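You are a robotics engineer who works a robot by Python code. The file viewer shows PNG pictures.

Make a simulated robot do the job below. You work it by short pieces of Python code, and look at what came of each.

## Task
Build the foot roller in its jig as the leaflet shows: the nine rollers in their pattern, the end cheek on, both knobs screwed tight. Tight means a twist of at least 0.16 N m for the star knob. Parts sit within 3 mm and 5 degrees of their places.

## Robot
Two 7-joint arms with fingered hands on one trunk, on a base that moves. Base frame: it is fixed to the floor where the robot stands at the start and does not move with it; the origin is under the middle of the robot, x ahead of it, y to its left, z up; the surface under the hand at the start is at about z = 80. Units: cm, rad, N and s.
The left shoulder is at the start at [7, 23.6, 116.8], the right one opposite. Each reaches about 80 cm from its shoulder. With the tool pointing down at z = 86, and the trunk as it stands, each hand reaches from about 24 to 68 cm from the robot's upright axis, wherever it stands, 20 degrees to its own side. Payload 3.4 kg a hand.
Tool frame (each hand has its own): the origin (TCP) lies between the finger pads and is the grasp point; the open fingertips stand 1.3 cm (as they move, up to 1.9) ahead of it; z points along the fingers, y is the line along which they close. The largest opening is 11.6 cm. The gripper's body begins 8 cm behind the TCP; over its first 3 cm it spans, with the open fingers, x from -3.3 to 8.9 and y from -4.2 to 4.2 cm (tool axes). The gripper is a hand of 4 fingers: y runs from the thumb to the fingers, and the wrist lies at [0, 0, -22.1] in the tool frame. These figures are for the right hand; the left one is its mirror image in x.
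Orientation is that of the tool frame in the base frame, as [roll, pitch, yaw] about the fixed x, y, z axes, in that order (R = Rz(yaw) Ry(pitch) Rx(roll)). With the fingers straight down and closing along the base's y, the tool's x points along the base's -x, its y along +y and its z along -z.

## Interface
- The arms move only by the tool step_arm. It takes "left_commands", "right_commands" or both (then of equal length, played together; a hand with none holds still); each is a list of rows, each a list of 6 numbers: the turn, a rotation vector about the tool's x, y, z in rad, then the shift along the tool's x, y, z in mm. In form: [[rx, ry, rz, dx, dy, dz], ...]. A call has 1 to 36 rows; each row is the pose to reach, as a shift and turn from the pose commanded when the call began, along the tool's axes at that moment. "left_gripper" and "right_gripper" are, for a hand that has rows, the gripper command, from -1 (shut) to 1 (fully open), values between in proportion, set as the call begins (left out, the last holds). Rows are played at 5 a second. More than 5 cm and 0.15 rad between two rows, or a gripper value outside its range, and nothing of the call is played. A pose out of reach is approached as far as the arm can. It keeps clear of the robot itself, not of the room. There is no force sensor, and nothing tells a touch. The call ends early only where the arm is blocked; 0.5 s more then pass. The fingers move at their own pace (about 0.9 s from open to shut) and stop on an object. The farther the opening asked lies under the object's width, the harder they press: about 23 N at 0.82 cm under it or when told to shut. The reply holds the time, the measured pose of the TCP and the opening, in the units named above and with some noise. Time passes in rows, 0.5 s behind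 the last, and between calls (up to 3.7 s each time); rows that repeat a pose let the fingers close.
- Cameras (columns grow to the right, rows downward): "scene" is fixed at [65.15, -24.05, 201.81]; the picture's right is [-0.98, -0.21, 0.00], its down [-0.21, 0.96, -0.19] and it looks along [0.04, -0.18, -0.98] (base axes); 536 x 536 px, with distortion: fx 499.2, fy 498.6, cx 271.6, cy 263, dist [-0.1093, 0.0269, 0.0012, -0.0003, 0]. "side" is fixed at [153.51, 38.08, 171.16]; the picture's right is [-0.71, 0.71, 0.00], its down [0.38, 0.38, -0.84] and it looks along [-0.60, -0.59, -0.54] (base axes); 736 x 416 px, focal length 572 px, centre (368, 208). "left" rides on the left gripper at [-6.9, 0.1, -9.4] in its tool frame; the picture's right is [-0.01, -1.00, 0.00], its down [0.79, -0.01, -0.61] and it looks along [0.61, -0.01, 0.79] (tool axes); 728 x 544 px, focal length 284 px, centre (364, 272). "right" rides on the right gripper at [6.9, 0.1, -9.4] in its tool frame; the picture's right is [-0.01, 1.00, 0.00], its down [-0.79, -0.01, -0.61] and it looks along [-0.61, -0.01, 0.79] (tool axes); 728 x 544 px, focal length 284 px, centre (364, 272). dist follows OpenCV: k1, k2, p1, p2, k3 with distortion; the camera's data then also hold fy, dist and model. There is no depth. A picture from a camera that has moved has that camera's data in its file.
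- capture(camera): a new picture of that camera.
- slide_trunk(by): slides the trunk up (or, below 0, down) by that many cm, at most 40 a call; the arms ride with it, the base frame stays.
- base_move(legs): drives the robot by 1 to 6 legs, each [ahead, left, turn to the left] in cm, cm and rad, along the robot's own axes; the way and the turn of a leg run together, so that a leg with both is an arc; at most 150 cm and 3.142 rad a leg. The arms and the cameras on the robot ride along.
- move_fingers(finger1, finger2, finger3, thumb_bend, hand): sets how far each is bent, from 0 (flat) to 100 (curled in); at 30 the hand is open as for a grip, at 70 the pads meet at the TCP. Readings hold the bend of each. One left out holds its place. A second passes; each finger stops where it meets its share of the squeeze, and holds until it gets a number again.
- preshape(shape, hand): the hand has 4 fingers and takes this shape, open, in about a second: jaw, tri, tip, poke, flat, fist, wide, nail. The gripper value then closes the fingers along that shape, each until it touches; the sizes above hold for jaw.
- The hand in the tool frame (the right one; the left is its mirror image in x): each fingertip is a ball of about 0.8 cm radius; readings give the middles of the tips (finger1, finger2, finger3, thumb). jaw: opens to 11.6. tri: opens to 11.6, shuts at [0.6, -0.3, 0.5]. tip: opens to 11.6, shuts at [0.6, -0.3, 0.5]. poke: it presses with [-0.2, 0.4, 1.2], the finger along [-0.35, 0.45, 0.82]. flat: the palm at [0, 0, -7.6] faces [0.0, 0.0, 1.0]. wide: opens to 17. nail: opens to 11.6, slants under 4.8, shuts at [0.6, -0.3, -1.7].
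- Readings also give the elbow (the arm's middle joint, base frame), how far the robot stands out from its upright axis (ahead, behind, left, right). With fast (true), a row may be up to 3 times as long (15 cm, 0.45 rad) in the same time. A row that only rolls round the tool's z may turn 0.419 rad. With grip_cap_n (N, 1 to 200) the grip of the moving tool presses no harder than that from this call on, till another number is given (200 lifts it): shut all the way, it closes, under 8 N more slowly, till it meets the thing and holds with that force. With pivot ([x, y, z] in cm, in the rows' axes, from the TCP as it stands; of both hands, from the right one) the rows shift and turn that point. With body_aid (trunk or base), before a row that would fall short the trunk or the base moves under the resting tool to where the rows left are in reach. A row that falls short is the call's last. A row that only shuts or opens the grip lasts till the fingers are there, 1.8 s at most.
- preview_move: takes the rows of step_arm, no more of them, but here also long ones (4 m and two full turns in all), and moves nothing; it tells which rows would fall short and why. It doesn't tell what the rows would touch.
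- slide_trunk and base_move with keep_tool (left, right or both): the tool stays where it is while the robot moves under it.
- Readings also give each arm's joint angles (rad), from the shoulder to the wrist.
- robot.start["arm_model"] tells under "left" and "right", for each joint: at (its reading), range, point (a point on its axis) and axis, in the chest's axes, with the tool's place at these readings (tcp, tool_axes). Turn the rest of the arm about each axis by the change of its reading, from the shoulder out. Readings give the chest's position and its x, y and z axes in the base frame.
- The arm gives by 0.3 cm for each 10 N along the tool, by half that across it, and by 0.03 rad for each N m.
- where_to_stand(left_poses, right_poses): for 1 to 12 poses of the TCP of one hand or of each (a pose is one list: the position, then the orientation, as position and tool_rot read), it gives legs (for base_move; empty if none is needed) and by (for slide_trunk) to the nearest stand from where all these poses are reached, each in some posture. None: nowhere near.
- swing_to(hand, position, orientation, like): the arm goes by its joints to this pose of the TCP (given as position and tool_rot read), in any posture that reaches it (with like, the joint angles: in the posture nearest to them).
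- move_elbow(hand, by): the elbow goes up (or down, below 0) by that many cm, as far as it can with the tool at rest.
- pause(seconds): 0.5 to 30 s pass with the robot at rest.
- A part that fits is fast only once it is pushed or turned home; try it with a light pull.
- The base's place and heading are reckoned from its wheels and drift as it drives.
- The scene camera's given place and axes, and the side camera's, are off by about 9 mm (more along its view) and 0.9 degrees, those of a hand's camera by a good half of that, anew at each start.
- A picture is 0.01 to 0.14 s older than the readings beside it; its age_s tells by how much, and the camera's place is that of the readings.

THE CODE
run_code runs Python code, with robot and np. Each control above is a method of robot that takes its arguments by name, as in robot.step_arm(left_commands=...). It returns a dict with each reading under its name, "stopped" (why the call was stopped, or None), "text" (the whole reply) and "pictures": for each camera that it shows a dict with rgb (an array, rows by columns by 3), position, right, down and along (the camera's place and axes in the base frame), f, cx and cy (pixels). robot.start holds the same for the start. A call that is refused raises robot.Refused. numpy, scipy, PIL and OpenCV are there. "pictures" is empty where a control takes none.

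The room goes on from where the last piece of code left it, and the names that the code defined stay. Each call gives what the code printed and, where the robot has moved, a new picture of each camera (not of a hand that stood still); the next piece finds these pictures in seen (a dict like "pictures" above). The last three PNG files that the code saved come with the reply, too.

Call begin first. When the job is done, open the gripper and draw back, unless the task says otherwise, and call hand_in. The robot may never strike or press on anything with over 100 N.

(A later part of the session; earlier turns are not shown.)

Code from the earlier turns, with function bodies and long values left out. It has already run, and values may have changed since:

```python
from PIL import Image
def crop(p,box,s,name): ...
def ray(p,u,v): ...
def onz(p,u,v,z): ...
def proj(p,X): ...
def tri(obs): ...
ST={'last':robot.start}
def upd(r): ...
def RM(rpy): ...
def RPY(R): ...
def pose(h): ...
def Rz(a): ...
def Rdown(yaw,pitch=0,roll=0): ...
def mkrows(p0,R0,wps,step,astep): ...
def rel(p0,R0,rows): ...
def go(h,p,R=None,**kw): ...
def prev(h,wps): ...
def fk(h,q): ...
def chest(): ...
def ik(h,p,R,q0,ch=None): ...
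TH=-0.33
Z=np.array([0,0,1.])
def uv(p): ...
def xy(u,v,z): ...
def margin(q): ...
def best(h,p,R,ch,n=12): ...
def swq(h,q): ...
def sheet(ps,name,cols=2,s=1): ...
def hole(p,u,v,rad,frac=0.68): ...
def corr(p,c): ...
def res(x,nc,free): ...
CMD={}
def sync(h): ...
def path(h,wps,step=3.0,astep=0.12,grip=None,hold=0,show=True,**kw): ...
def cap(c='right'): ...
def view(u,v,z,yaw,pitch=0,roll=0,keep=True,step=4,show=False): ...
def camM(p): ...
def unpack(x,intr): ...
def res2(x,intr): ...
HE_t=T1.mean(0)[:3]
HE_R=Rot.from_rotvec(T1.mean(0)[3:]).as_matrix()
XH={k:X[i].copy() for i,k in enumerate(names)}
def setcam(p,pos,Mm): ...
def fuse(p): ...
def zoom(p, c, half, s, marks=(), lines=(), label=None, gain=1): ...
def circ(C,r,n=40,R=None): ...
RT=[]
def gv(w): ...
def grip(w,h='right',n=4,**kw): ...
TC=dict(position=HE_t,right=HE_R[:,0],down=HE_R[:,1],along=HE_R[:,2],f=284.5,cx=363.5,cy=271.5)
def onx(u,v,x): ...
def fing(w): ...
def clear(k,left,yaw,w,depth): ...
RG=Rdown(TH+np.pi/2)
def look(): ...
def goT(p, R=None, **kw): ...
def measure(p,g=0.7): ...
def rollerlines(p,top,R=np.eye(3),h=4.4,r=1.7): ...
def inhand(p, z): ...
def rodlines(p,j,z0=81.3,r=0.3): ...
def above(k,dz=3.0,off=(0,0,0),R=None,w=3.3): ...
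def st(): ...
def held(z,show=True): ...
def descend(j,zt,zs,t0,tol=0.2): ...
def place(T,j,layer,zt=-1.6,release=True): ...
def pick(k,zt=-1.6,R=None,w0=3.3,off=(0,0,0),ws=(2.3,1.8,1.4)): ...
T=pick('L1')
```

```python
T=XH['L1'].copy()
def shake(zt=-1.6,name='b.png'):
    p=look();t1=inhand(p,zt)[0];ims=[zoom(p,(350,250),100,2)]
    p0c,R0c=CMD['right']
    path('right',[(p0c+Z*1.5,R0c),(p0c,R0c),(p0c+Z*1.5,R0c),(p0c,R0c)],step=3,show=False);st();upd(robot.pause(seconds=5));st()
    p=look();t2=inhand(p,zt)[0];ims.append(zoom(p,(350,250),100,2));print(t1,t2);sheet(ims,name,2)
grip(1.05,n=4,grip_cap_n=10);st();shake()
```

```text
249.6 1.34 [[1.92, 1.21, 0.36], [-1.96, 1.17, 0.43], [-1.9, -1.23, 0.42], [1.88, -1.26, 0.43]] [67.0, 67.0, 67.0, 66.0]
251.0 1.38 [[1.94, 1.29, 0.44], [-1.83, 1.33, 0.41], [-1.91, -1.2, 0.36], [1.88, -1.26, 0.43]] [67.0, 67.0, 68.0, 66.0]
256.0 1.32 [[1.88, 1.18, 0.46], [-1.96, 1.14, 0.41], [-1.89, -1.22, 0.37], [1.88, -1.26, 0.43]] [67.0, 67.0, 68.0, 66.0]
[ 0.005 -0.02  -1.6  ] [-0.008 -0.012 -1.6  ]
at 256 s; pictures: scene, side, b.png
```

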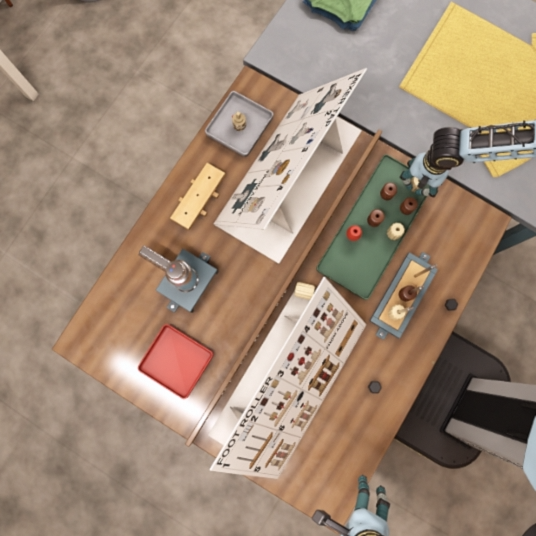

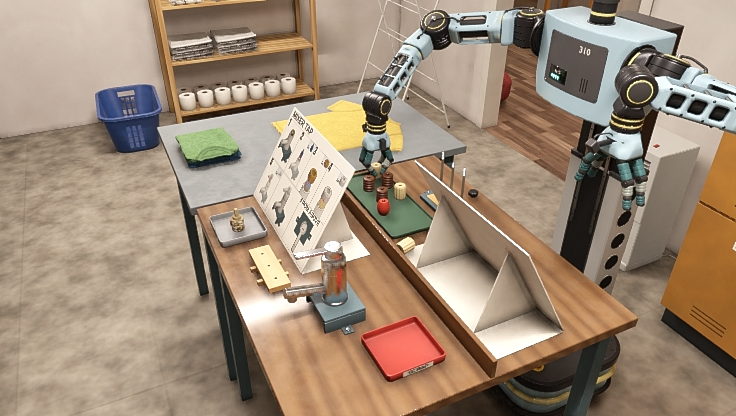

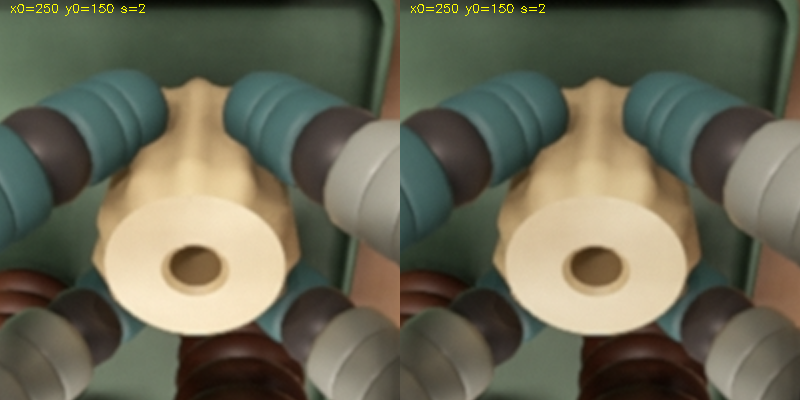

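```python
place(T,0,0)
```

```text
held [-0.012 -0.018 -1.6  ] 11.9 w 1.34 tcp [ 48.02  -35.576 101.277]
  over tip [0.016 0.063 0.47 ]
  over tip [-0.105  0.023  0.342]
  held [-0.015  0.011 -1.6  ] 11.8 w 1.31 tcp [ 48.147 -35.387  99.624]
  held [ 0.002  0.027 -1.6  ] 11.9 w 1.32 tcp [ 48.245 -35.411  99.333]
  held [-0.003 -0.006 -1.6  ] 11.9 w 1.35 tcp [ 48.15  -35.49   98.463]
  held [-0.004 -0.01  -1.6  ] 11.9 w 1.35 tcp [ 48.183 -35.507  97.451]
   1.45 [ 48.161 -35.444  94.976]
   1.45 [ 48.225 -35.397  92.483]
   1.48 [ 48.251 -35.439  90.455]
at 281 s; pictures: scene, right, side, a.png
```

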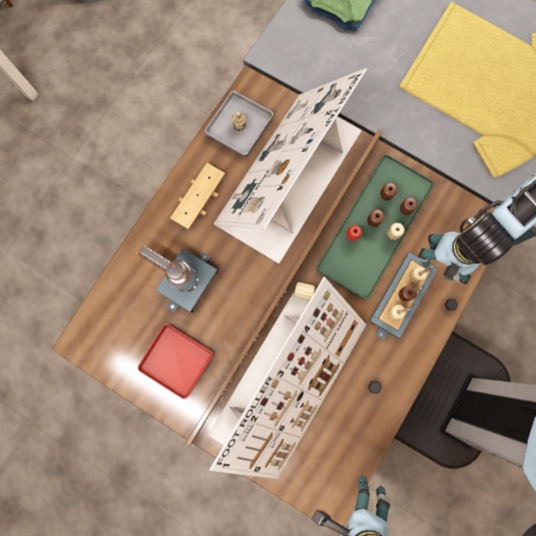

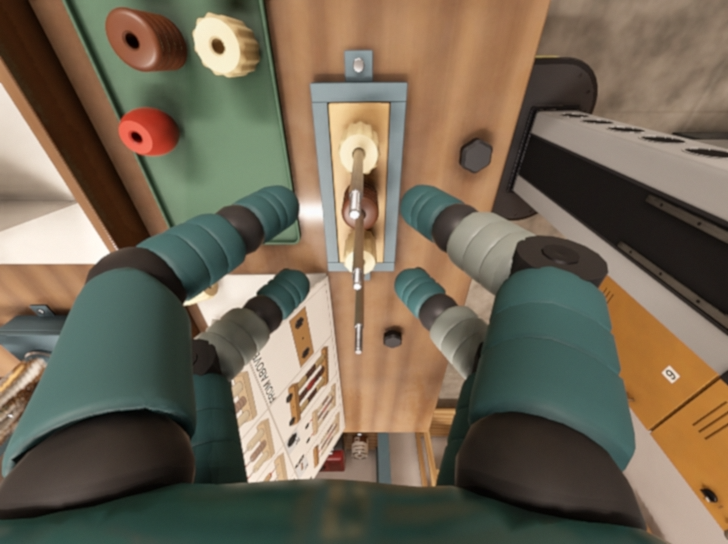

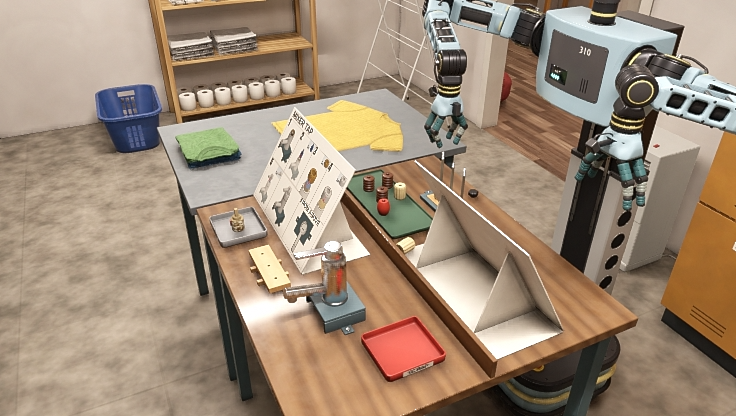

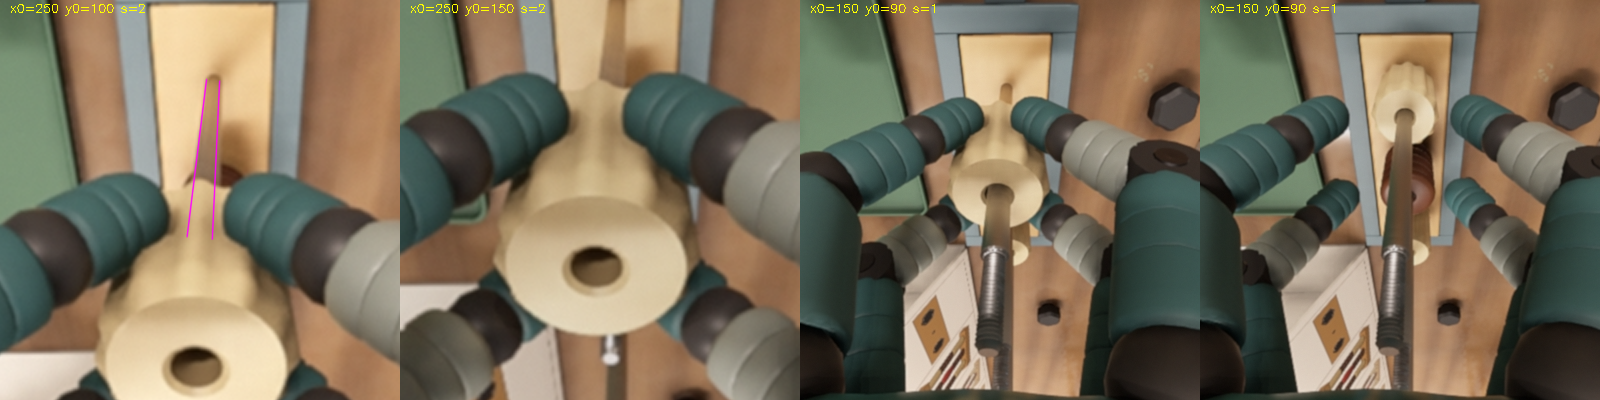

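```python
def pick(k,zt=-1.6,R=None,w0=3.3,off=(0,0,0),ws=(2.3,1.8,1.4)):
    R=RG if R is None else R
    T,p=above(k,R=R,w=w0,off=off);o=R@np.array(off,float)
    goT(T-o+Z*zt,R,step=1.0,hold=2);p0=look();t,_=inhand(p0,zt);print('before',t,uv(p0['p']-T))
    ims=[zoom(p0,(350,250),200,1)]
    if np.any(o): 
        grip(2.3,n=3,grip_cap_n=10);goT(T+Z*zt,R,step=1.0)
    for w in ws:
        r=grip(w,n=4,grip_cap_n=10);st()
    if np.abs(np.array(r['right_fingertips'])[:,1]).mean()>1.36 and r['right_grip_width']<w+0.25: grip(w-0.35,n=4);st()
    p=look();ims.append(zoom(p,(350,250),100,2));t1=inhand(p,zt)[0];print(t1)
    goT(T+Z*(zt+.5),R,step=.5,hold=1)
    p0c,R0c=CMD['right']
    path('right',[(p0c+Z*1.2,R0c),(p0c,R0c)],step=3,show=False);upd(robot.pause(seconds=3));st()
    p=look();ims.append(zoom(p,(350,250),100,2));t2=inhand(p,zt)[0];print(t2)
    sheet(ims,'b.png',3)
    if np.linalg.norm(t2-t1)>0.15 or ST['last']['right_grip_width']<1.2: raise RuntimeError('doubtful hold')
    return T
goT(xy(60,-36,101),step=3)
T=pick('R',zt=-1.9)
```

```text
R seen off [ 0.012 -0.105  0.   ] pose err [ 0.15  -0.018  0.094]
before [ 0.143  0.07  -1.9  ] [ 0.11   0.074 -1.814]
288.1 2.37 [[1.89, 1.87, 0.46], [-1.85, 1.9, 0.41], [-1.96, -1.86, 0.4], [1.85, -1.92, 0.29]] [62.0, 62.0, 62.0, 62.0]
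290.0 1.94 [[1.88, 1.39, 0.33], [-1.9, 1.39, 0.3], [-1.83, -1.39, 0.36], [1.89, -1.5, 0.33]] [66.0, 67.0, 66.0, 64.0]
290.9 1.93 [[1.88, 1.39, 0.33], [-1.94, 1.3, 0.35], [-1.83, -1.39, 0.36], [1.89, -1.5, 0.33]] [67.0, 67.0, 66.0, 64.0]
[-0.077 -0.065 -1.9  ]
295.4 1.93 [[1.88, 1.39, 0.33], [-1.94, 1.3, 0.35], [-1.83, -1.39, 0.36], [1.89, -1.5, 0.33]] [67.0, 67.0, 66.0, 64.0]
[-0.088 -0.071 -1.9  ]
at 295 s; pictures: scene, right, side, b.png
```

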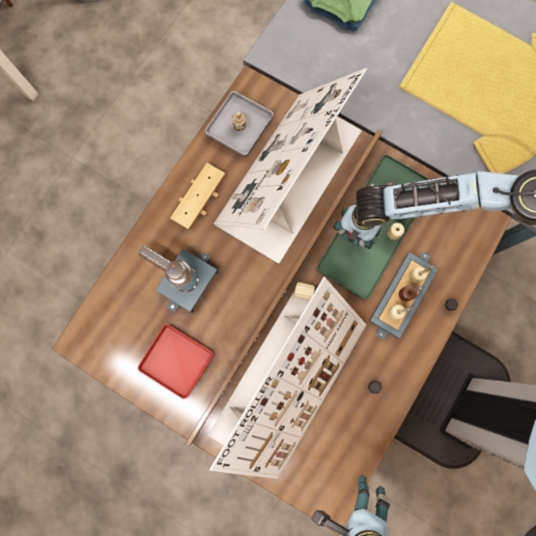

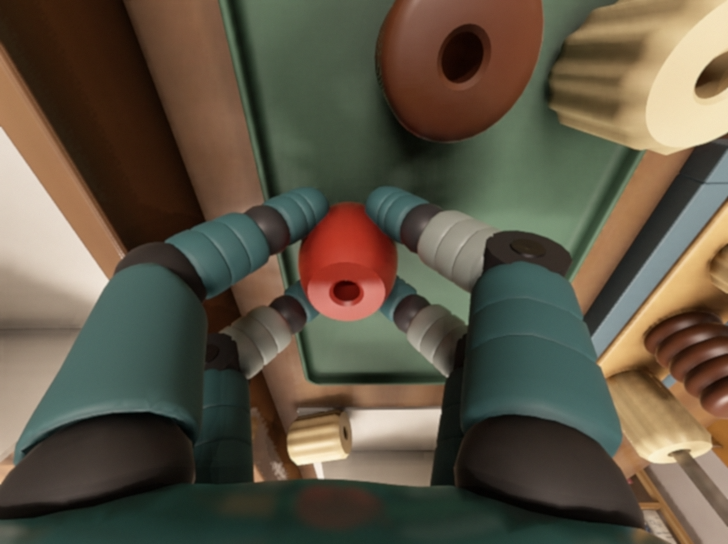

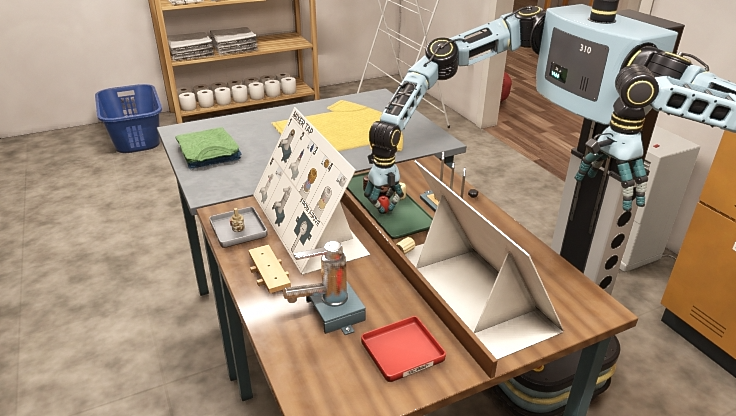

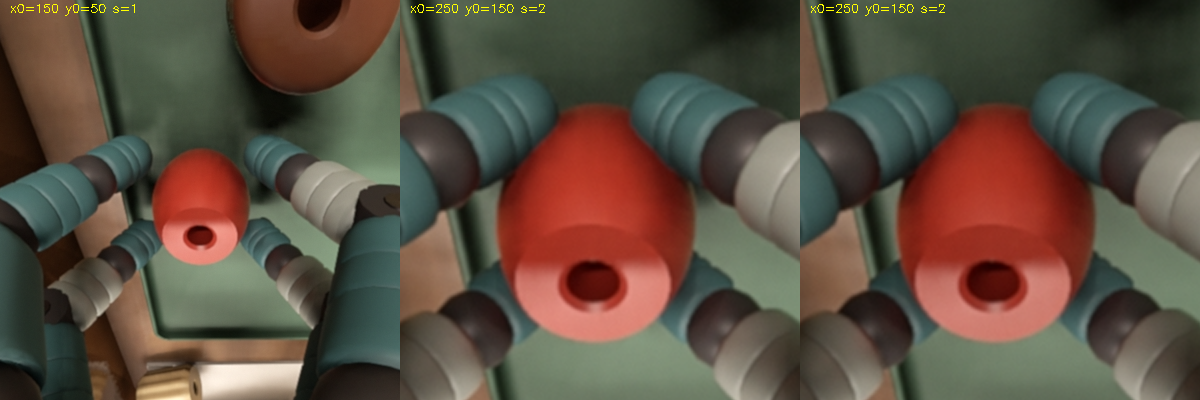

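```python
place(T,1,1,zt=-1.9)
```

```text
held [-0.182 -0.048 -1.9  ] 13.1 w 2.04 tcp [ 48.155 -30.035 100.993]
  over tip [0.045 0.047 0.432]
  over tip [-0.042 -0.021  0.39 ]
  held [-0.179 -0.05  -1.9  ] 13.1 w 2.04 tcp [ 48.124 -30.131  98.375]
  held [-0.179 -0.051 -1.9  ] 13.1 w 2.04 tcp [ 48.135 -30.082  98.03 ]
  held [-0.152 -0.085 -1.9  ] 13.3 w 1.98 tcp [ 48.098 -30.131  97.252]
  held [-0.145 -0.087 -1.9  ] 13.3 w 1.98 tcp [ 48.063 -30.079  96.194]
   1.98 [ 48.129 -30.066  93.744]
   1.97 [ 48.082 -30.12   91.292]
   1.97 [ 48.116 -30.04   90.581]
at 316 s; pictures: scene, right, side, a.png
```

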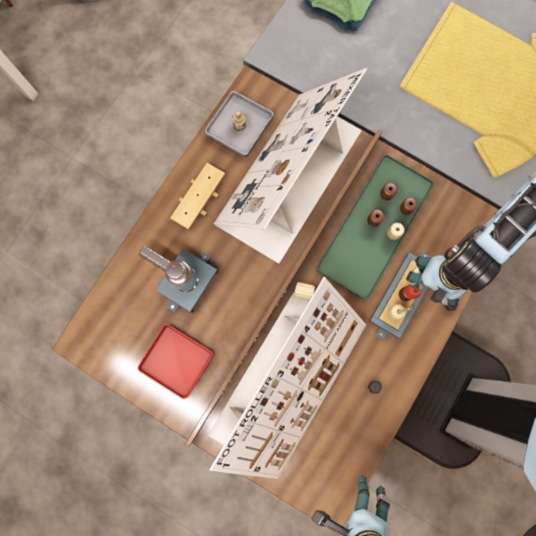

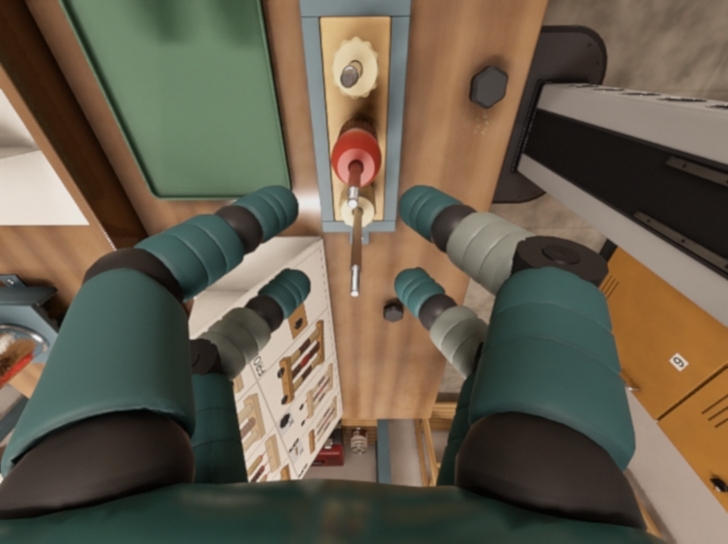

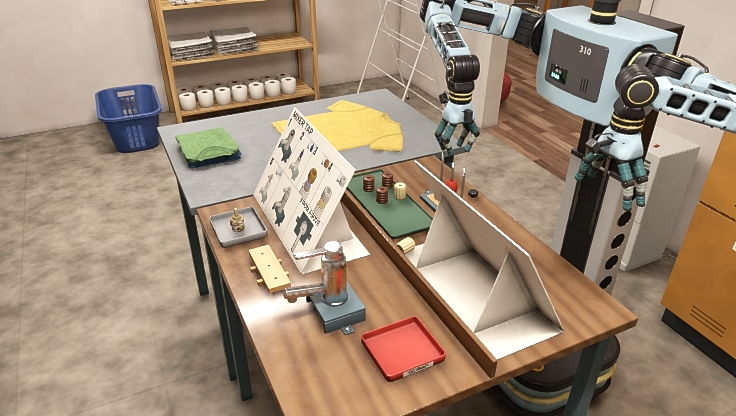

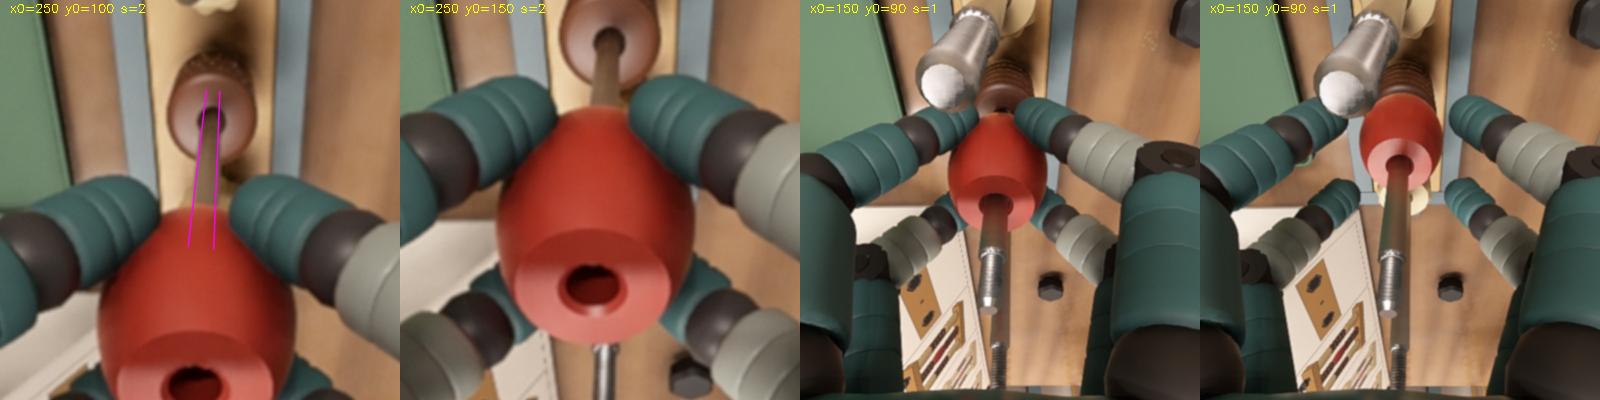

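```python
goT(xy(60,-40,101),step=3)
T=pick('D3',R=Rdown(TH+np.pi/2-0.06),w0=2.75,ws=(2.2,1.8,1.4));place(T,2,1)
```

```text
D3 seen off [0.042 0.08  0.   ] pose err [0.027 0.052 0.076]
before [ 0.156  0.028 -1.6  ] [ 0.071  0.06  -1.6  ]
323.0 2.14 [[1.87, 1.97, 0.44], [-1.89, 1.92, 0.55], [-1.91, -1.87, 0.55], [1.84, -1.92, 0.45]] [62.0, 62.0, 62.0, 63.0]
324.0 1.84 [[1.9, 1.76, 0.43], [-1.88, 1.8, 0.57], [-1.94, -1.7, 0.51], [1.87, -1.83, 0.54]] [63.0, 64.0, 64.0, 64.0]
325.7 1.52 [[1.85, 1.24, 0.47], [-1.93, 1.23, 0.3], [-1.91, -1.3, 0.29], [1.86, -1.31, 0.37]] [67.0, 68.0, 67.0, 65.0]
[-0.177 -0.021 -1.6  ]
330.7 1.5 [[1.94, 1.55, 0.44], [-1.91, 1.4, 0.39], [-1.84, -1.41, 0.36], [1.79, -1.41, 0.45]] [66.0, 66.0, 66.0, 65.0]
[ 0.009 -0.001 -1.6  ]
Traceback (most recent call last):
  File "code41", line 3, in <module>
    T=pick('D3',R=Rdown(TH+np.pi/2-0.06),w0=2.75,ws=(2.2,1.8,1.4));place(T,2,1)
  File "code39", line 18, in pick
    if np.linalg.norm(t2-t1)>0.15 or ST['last']['right_grip_width']<1.2: raise RuntimeError('doubtful hold')
                                                                         ^^^^^^^^^^^^^^^^^^^^^^^^^^^^^^^^^^^
RuntimeError: doubtful hold
at 331 s; pictures: scene, right, side, b.png
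```

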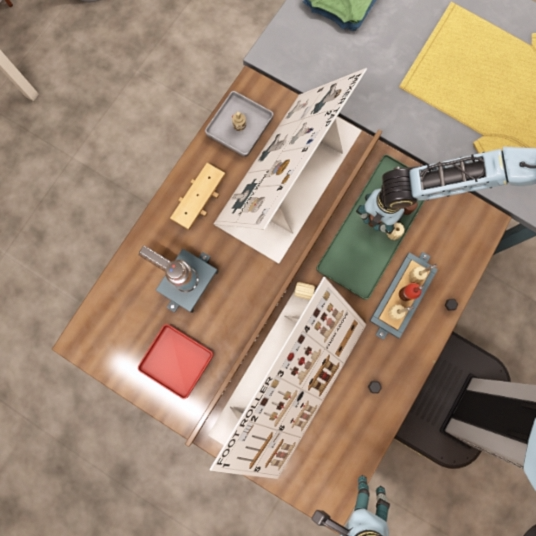

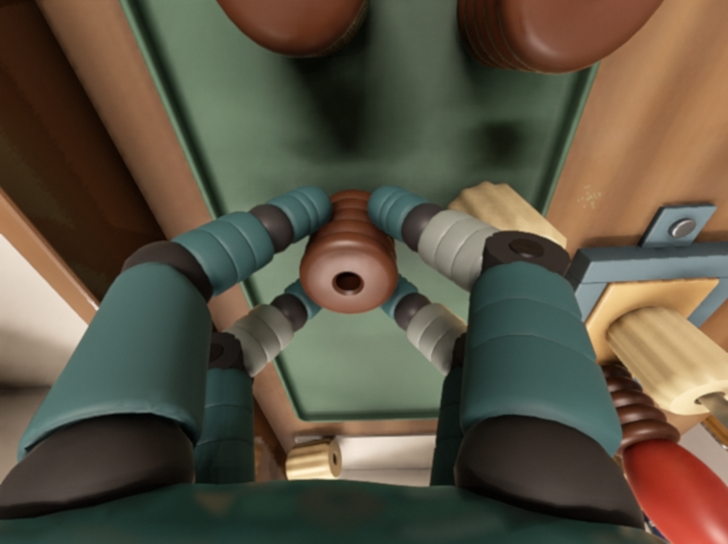

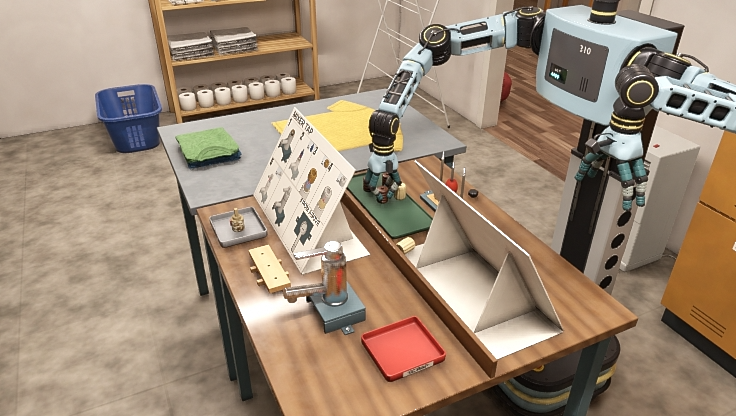

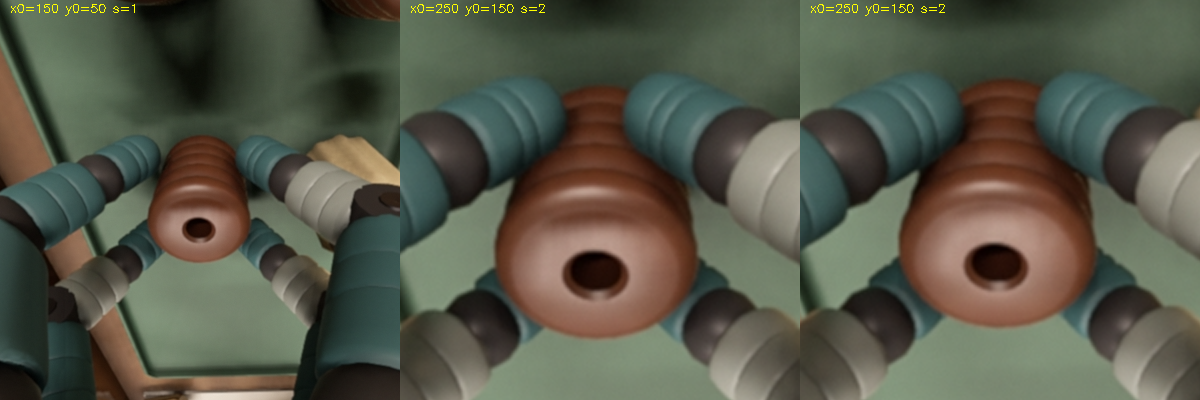

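```python
T=XH['D3'].copy()
grip(1.05,n=4,grip_cap_n=10);st();shake()
```

```text
332.2 1.23 [[1.86, 1.11, 0.33], [-1.91, 1.04, 0.24], [-1.92, -1.07, 0.3], [1.87, -1.1, 0.31]] [69.0, 68.0, 68.0, 66.0]
333.8 1.21 [[1.86, 1.11, 0.33], [-1.91, 1.04, 0.24], [-1.92, -1.07, 0.3], [1.84, -1.05, 0.36]] [68.0, 68.0, 68.0, 66.0]
338.8 1.21 [[1.86, 1.11, 0.33], [-1.98, 1.09, 0.44], [-1.92, -1.07, 0.3], [1.97, -1.08, 0.26]] [69.0, 68.0, 69.0, 66.0]
[ 0.069 -0.024 -1.6  ] [ 0.121  0.061 -1.6  ]
at 339 s; pictures: scene, side, b.png
```

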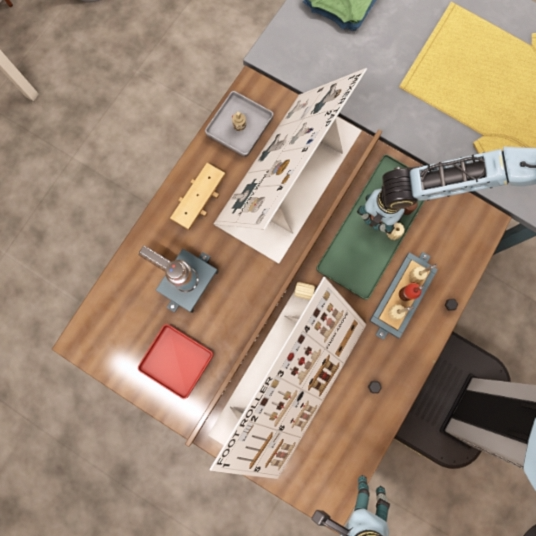

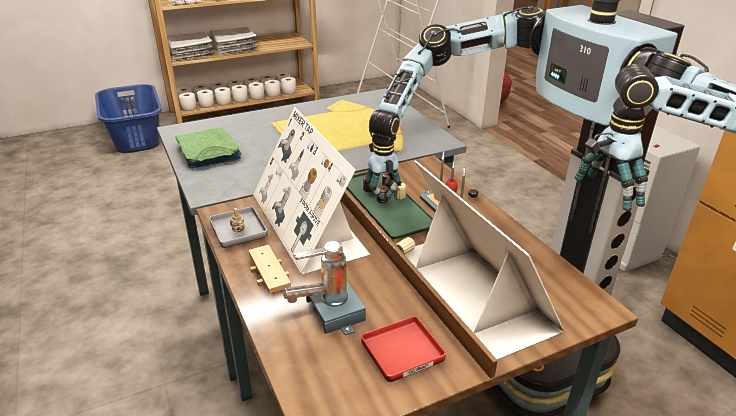

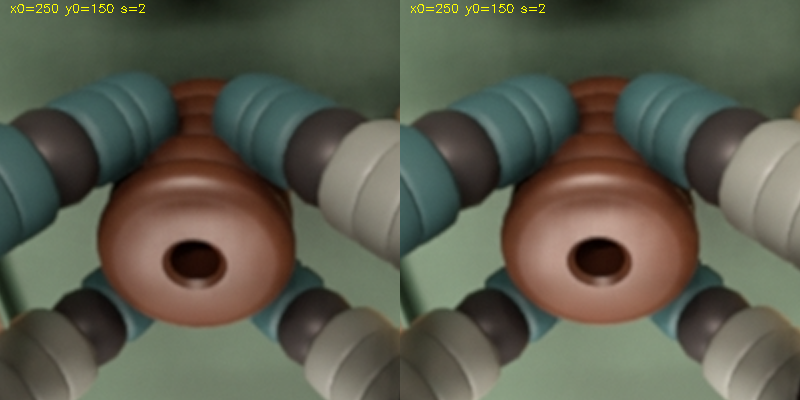

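```python
R3=Rdown(TH+np.pi/2-0.06)
goT(T+Z*(-1.35),R3,step=.3,hold=2);grip(2.75,n=4)
p=look();t,_=inhand(p,p['R'][:,2]@(T-p['p']));T=p['p']+p['R']@t;print(t,uv(T),uv(XH['D3']));XH['D3']=T
goT(T+Z*(-1.6),R3,step=.5,hold=2)
def bend(b,th=None,h='right'):
    return upd(robot.move_fingers(finger1=b,finger2=b,finger3=b,thumb_bend=b if th is None else th,hand=h))
for b in (63,65,66,67):
    bend(b);st();print(inhand(look(),-1.6)[0])
goT(T+Z*(-1.1),R3,step=.5,hold=1);st();shake()
```

```text
[ 0.002  0.017 -1.39 ] [ 63.705 -42.69   84.753] [ 63.849 -42.718  84.753]
343.2 2.19 [[1.9, 1.83, 0.45], [-1.88, 1.82, 0.47], [-1.91, -1.82, 0.52], [1.82, -1.85, 0.54]] [63.0, 63.0, 63.0, 63.0]
[-0.089 -0.048 -1.6  ]
344.6 1.63 [[1.84, 1.48, 0.38], [-1.87, 1.53, 0.48], [-1.87, -1.5, 0.41], [1.88, -1.59, 0.5]] [65.0, 65.0, 65.0, 65.0]
[-0.051  0.004 -1.6  ]
346.1 1.39 [[1.91, 1.43, 0.37], [-1.92, 1.38, 0.44], [-1.88, -1.53, 0.45], [1.97, -1.57, 0.4]] [66.0, 66.0, 65.0, 64.0]
[-0.12 -0.05 -1.6 ]
347.0 1.1 [[1.86, 1.42, 0.61], [-1.92, 1.59, 0.57], [-1.96, -1.3, 0.49], [1.8, -1.21, 0.58]] [66.0, 65.0, 66.0, 68.0]
[-0.067  0.092 -1.6  ]
347.7 1.11 [[1.86, 1.42, 0.61], [-1.92, 1.59, 0.57], [-1.96, -1.3, 0.49], [1.8, -1.21, 0.58]] [66.0, 65.0, 66.0, 68.0]
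348.9 1.1 [[1.86, 1.42, 0.61], [-1.92, 1.59, 0.57], [-1.96, -1.3, 0.49], [1.8, -1.21, 0.58]] [66.0, 65.0, 66.0, 68.0]
353.9 1.1 [[1.86, 1.42, 0.61], [-1.92, 1.59, 0.57], [-1.96, -1.3, 0.49], [1.8, -1.21, 0.58]] [66.0, 65.0, 66.0, 68.0]
[-0.063  0.114 -1.6  ] [-0.064  0.114 -1.6  ]
at 354 s; pictures: scene, side, b.png
```

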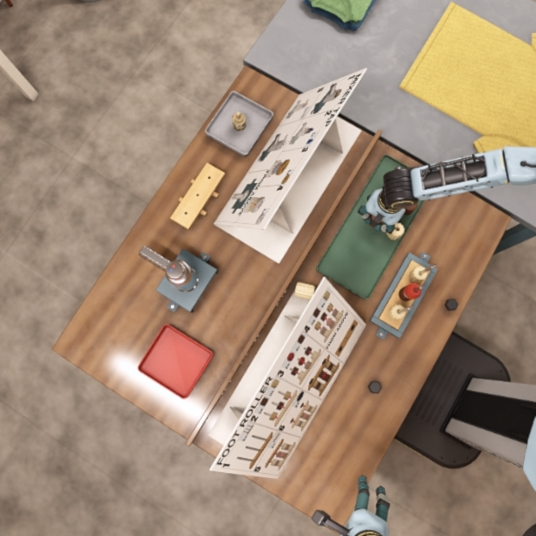

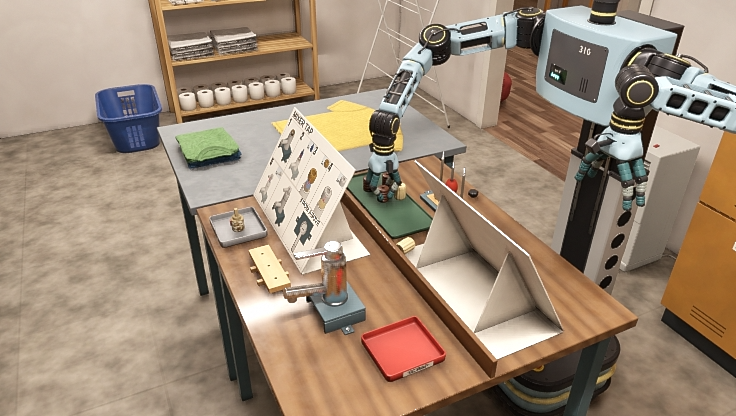

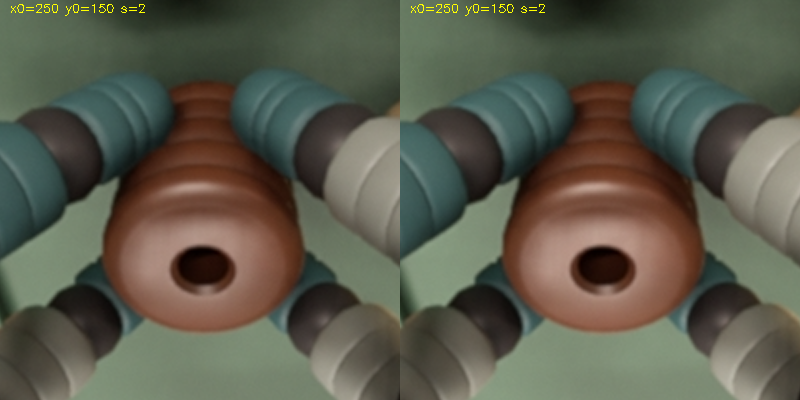

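```python
def held(z,show=True):
    p=look();t,(u,v,r)=inhand(p,z);w=ST['last']['right_grip_width']
    if show:print('  held',t,round(r,1),'w',w,'tcp',uv(p['p']))
    if w<0.8 or np.hypot(*t[:2])>0.45 or not 9<r<15: raise RuntimeError('grip changed')
    return p,t
place(T,2,1)
```

```text
held [-0.035  0.091 -1.6  ] 13.1 w 1.07 tcp [ 48.097 -24.525 101.141]
  over tip [0.003 0.039 0.484]
Traceback (most recent call last):
  File "code44", line 7, in <module>
    place(T,2,1)
    ~~~~~^^^^^^^
  File "code35", line 9, in place
    goT(RT[j]+Z*(zb+.5-.1*i)-RG@off,step=.5,hold=2);p,t=held(zt,show=False);measure(p,.6);print('  over tip',uv(p['p']+p['R']@(off+[0,0,zb])-RT[j]))
                                                        ~~~~^^^^^^^^^^^^^^^
  File "code44", line 5, in held
    if w<0.8 or np.hypot(*t[:2])>0.45 or not 9<r<15: raise RuntimeError('grip changed')
                                                     ^^^^^^^^^^^^^^^^^^^^^^^^^^^^^^^^^^
RuntimeError: grip changed
at 364 s; pictures: scene, right, side
```

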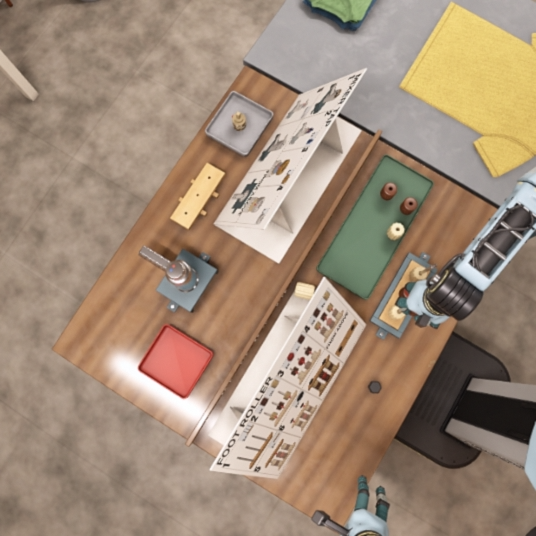

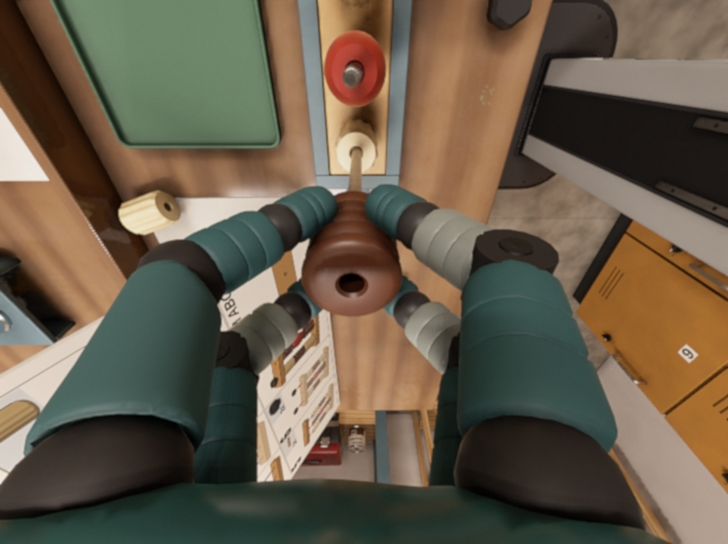

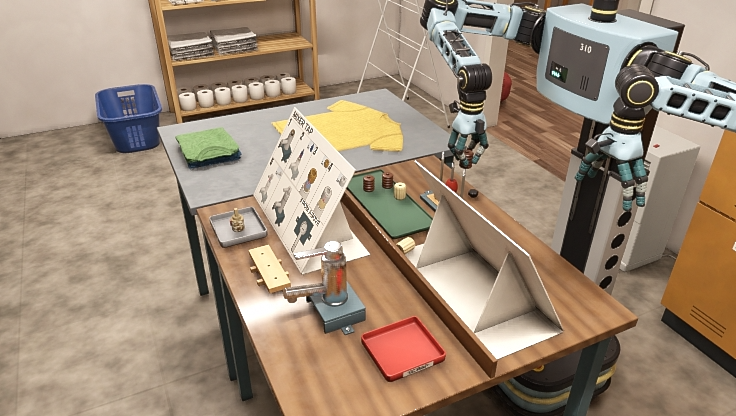

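```python
st();p=look();print(inhand(p,-1.6),uv(p['p']-RT[2]))
Image.fromarray(zoom(p,(350,230),120,3,lines=rodlines(p,2))).save('a.png')
```

```text
364.1 1.07 [[1.86, 1.42, 0.61], [-1.92, 1.59, 0.57], [-1.96, -1.3, 0.49], [1.8, -1.21, 0.58]] [66.0, 65.0, 66.0, 68.0]
(array([ 0.35 ,  0.089, -1.6  ]), (np.float64(349.7023248046155), np.float64(274.3878820080113), np.float64(17.191588912071207))) [ 0.043 -0.024  3.26 ]
at 364 s; pictures: a.png
```

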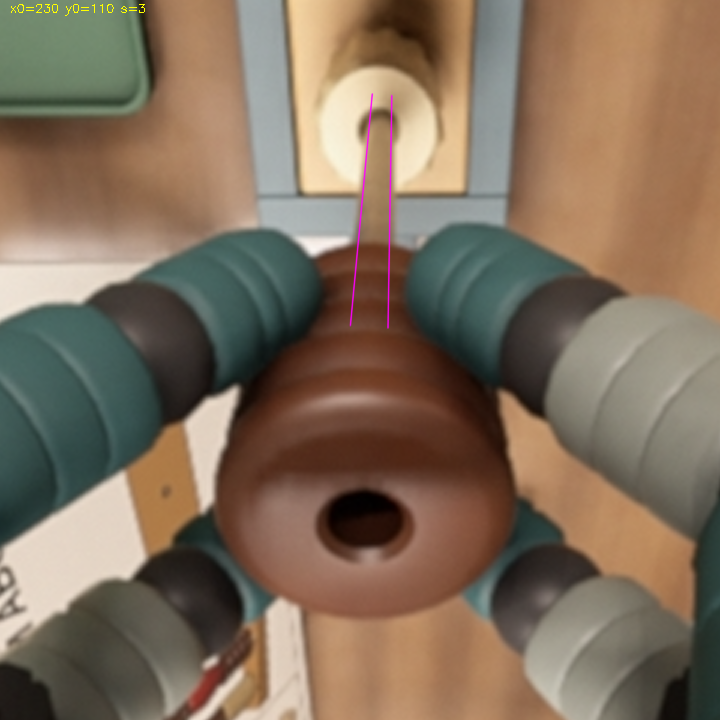

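```python
def inhand(p,z):
    u,v=proj(TC,[0,0,z])[0];dep=(np.array([0,0,z])-HE_t)@HE_R[:,2]
    u,v,r=hole(p,u,v,.45*284.5/dep,frac=0.42);o,d=ray(TC,u,v);return o+d*(z-o[2])/d[2],(u,v,r)
print(inhand(p,-1.6))
def place(T,j,layer,zt=-1.6,release=True,start=0):
    zb=4.4+zt;z=97.1+zb+1.3
    if start==0:
        for z in (89,95,z):
            if z<CMD['right'][0][2]-.5 and z<96: continue
            goT(np.r_[T[:2],z],step=1.5);held(zt,show=False)
    goT(np.r_[RT[j][:2],z],step=1.2,hold=1);p,t=held(zt);measure(p)
    off=np.r_[t[:2]*np.array([0.4,1]),0]
    for i in range(2):
        goT(RT[j]+Z*(zb+.5-.1*i)-RG@off,step=.5,hold=2);p,t=held(zt,show=False);measure(p,.6);print('  over tip',uv(p['p']+p['R']@(off+[0,0,zb])-RT[j]))
    ims=[zoom(p,(350,200),100,2,lines=rodlines(p,j))];t0=t
    zend=max(90.5,81.3+4.4*layer+zb+0.3)
    for d in (.3,.7,1.5,2.5):
        z=RT[j][2]+zb-d
        goT(np.r_[RT[j][:2],z]-RG@off,step=.5,hold=1);p,t=held(zt)
        if np.hypot(*(t-t0)[:2])>0.2 or p['p'][2]-z>0.25:
            sheet(ims+[zoom(p,(350,200),100,2)],'a.png',2);raise RuntimeError('shifted')
    ims.append(zoom(p,(350,250),100,2))
    while z>zend+.01:
        z=max(zend,z-2.5);goT(np.r_[RT[j][:2],z]-RG@off,step=.8,hold=1);p=look();print('  ',ST['last']['right_grip_width'],uv(p['p']))
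        if p['p'][2]-z>0.3: raise RuntimeError('stuck')
    ims.append(zoom(p,(350,290),200,1))
    if release:
        grip(3.6,n=5);p=look();ims.append(zoom(p,(350,290),200,1))
        goT(np.r_[RT[j][:2],101],step=2)
    sheet(ims,'a.png',4)
place(T,2,1,start=1)
```

```text
(array([ 0.007,  0.108, -1.6  ]), (np.float64(350.61996923013896), np.float64(282.32962422708096), np.float64(11.382970528148146)))
  held [ 0.003  0.106 -1.6  ] 11.4 w 1.07 tcp [ 48.185 -24.621 101.231]
  over tip [-0.004 -0.077  0.562]
  over tip [-0.021 -0.006  0.435]
  held [-0.013  0.076 -1.6  ] 11.2 w 1.13 tcp [ 48.33  -24.495  99.478]
  held [ 0.039 -0.046 -1.6  ] 11.5 w 1.12 tcp [ 48.357 -24.455  99.128]
  held [-0.018  0.041 -1.6  ] 11.3 w 1.09 tcp [ 48.274 -24.402  98.379]
  held [-0.072  0.044 -1.6  ] 11.2 w 1.08 tcp [ 48.338 -24.471  97.35 ]
   1.1 [ 48.366 -24.559  94.798]
   1.11 [ 48.293 -24.533  92.271]
   1.11 [ 48.352 -24.51   90.524]
at 378 s; pictures: scene, right, side, a.png
```

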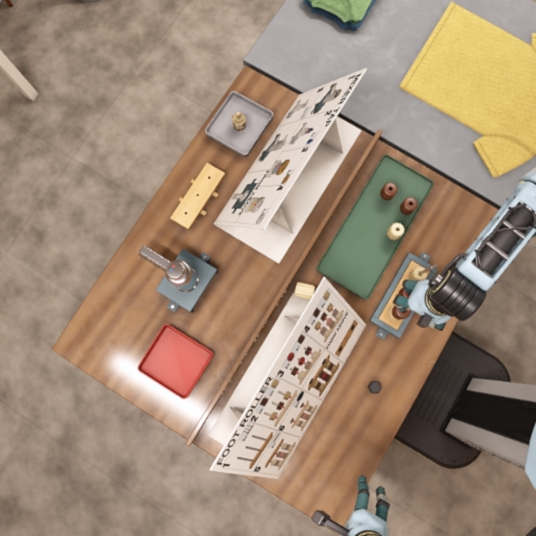

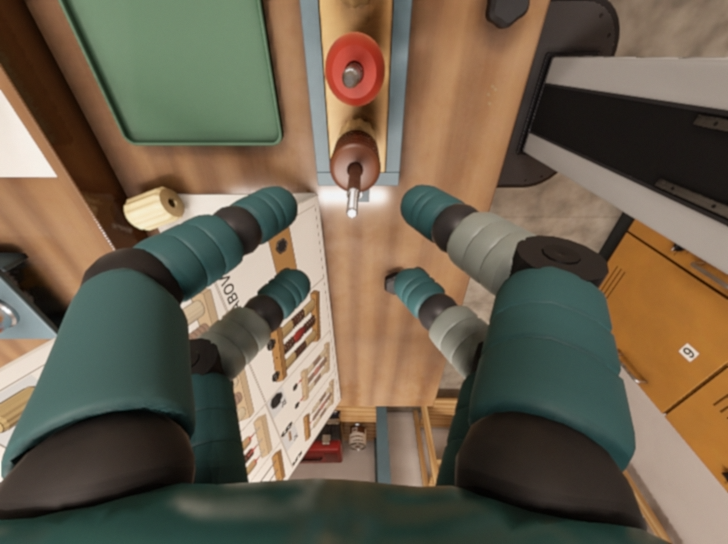

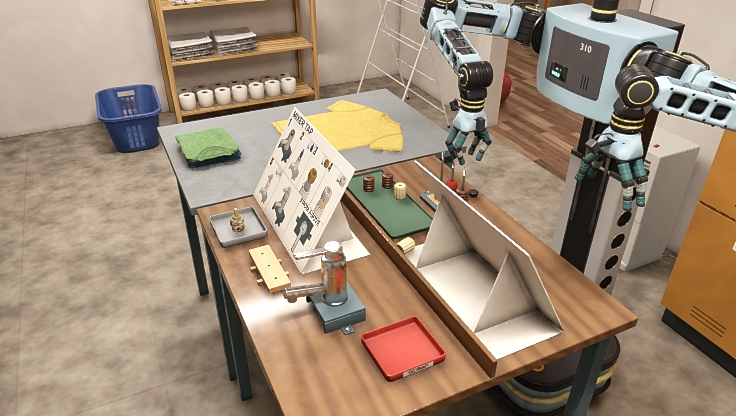

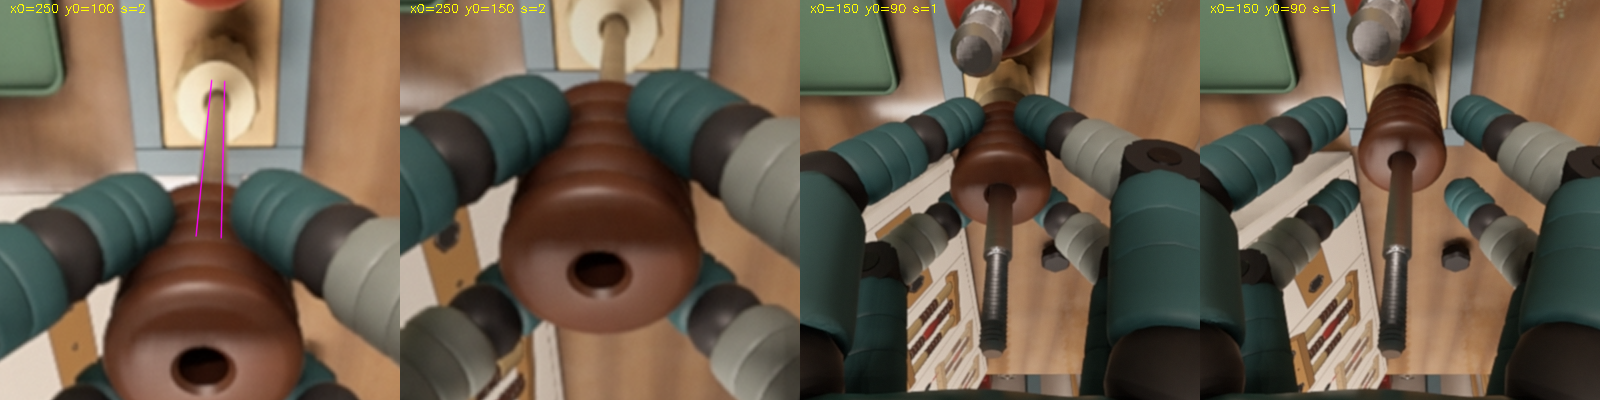

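```python
def pick(k,zt=-1.6,R=None,w0=3.3,bs=(63,65,66,67)):
    R=RG if R is None else R
    T,p=above(k,R=R,w=w0)
    goT(T+Z*zt,R,step=1.0,hold=2);p0=look();t,_=inhand(p0,zt);print('before',t,uv(p0['p']-T))
    ims=[zoom(p0,(350,250),200,1)]
    for b in bs: bend(b)
    st();p=look();ims.append(zoom(p,(350,250),100,2));t1=inhand(p,zt)[0];print(t1)
    goT(T+Z*(zt+.5),R,step=.5,hold=1)
    p0c,R0c=CMD['right']
    path('right',[(p0c+Z*1.2,R0c),(p0c,R0c)],step=3,show=False);upd(robot.pause(seconds=3));st()
    p=look();ims.append(zoom(p,(350,250),100,2));t2=inhand(p,zt)[0];print(t2)
    sheet(ims,'b.png',3)
    if np.linalg.norm(t2-t1)>0.12: raise RuntimeError('doubtful hold')
    return T
goT(xy(58,-40,101),step=3)
T=pick('D1',R=Rdown(TH+np.pi/2-0.117),w0=2.75);place(T,0,1)
```

```text
D1 seen off [-0.002  0.03   0.   ] pose err [ 0.058  0.126 -0.143]
before [ 0.089  0.08  -1.6  ] [ 0.066 -0.062 -1.614]
389.5 1.22 [[1.87, 1.25, 0.49], [-1.89, 1.41, 0.56], [-1.88, -1.42, 0.59], [1.91, -1.41, 0.47]] [67.0, 66.0, 65.0, 66.0]
[-0.049 -0.084 -1.6  ]
394.2 1.15 [[1.86, 1.33, 0.54], [-1.89, 1.41, 0.56], [-1.88, -1.42, 0.59], [1.8, -1.35, 0.46]] [66.0, 66.0, 66.0, 67.0]
[-0.027  0.008 -1.6  ]
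  held [-0.017 -0.009 -1.6  ] 11.4 w 1.15 tcp [ 48.204 -35.508 101.131]
  over tip [-0.001 -0.021  0.564]
  over tip [-0.018 -0.121  0.336]
  held [-0.017 -0.007 -1.6  ] 11.4 w 1.15 tcp [ 48.096 -35.383  99.625]
  held [-0.017 -0.01  -1.6  ] 11.4 w 1.15 tcp [ 48.141 -35.357  99.352]
  held [-0.016 -0.007 -1.6  ] 11.4 w 1.15 tcp [ 48.151 -35.401  98.525]
  held [-0.017 -0.009 -1.6  ] 11.4 w 1.15 tcp [ 48.289 -35.287  97.569]
   1.08 [ 48.188 -35.324  95.041]
   1.08 [ 48.202 -35.383  92.431]
   1.08 [ 48.188 -35.385  90.491]
at 414 s; pictures: scene, right, side, b.png, a.png
```

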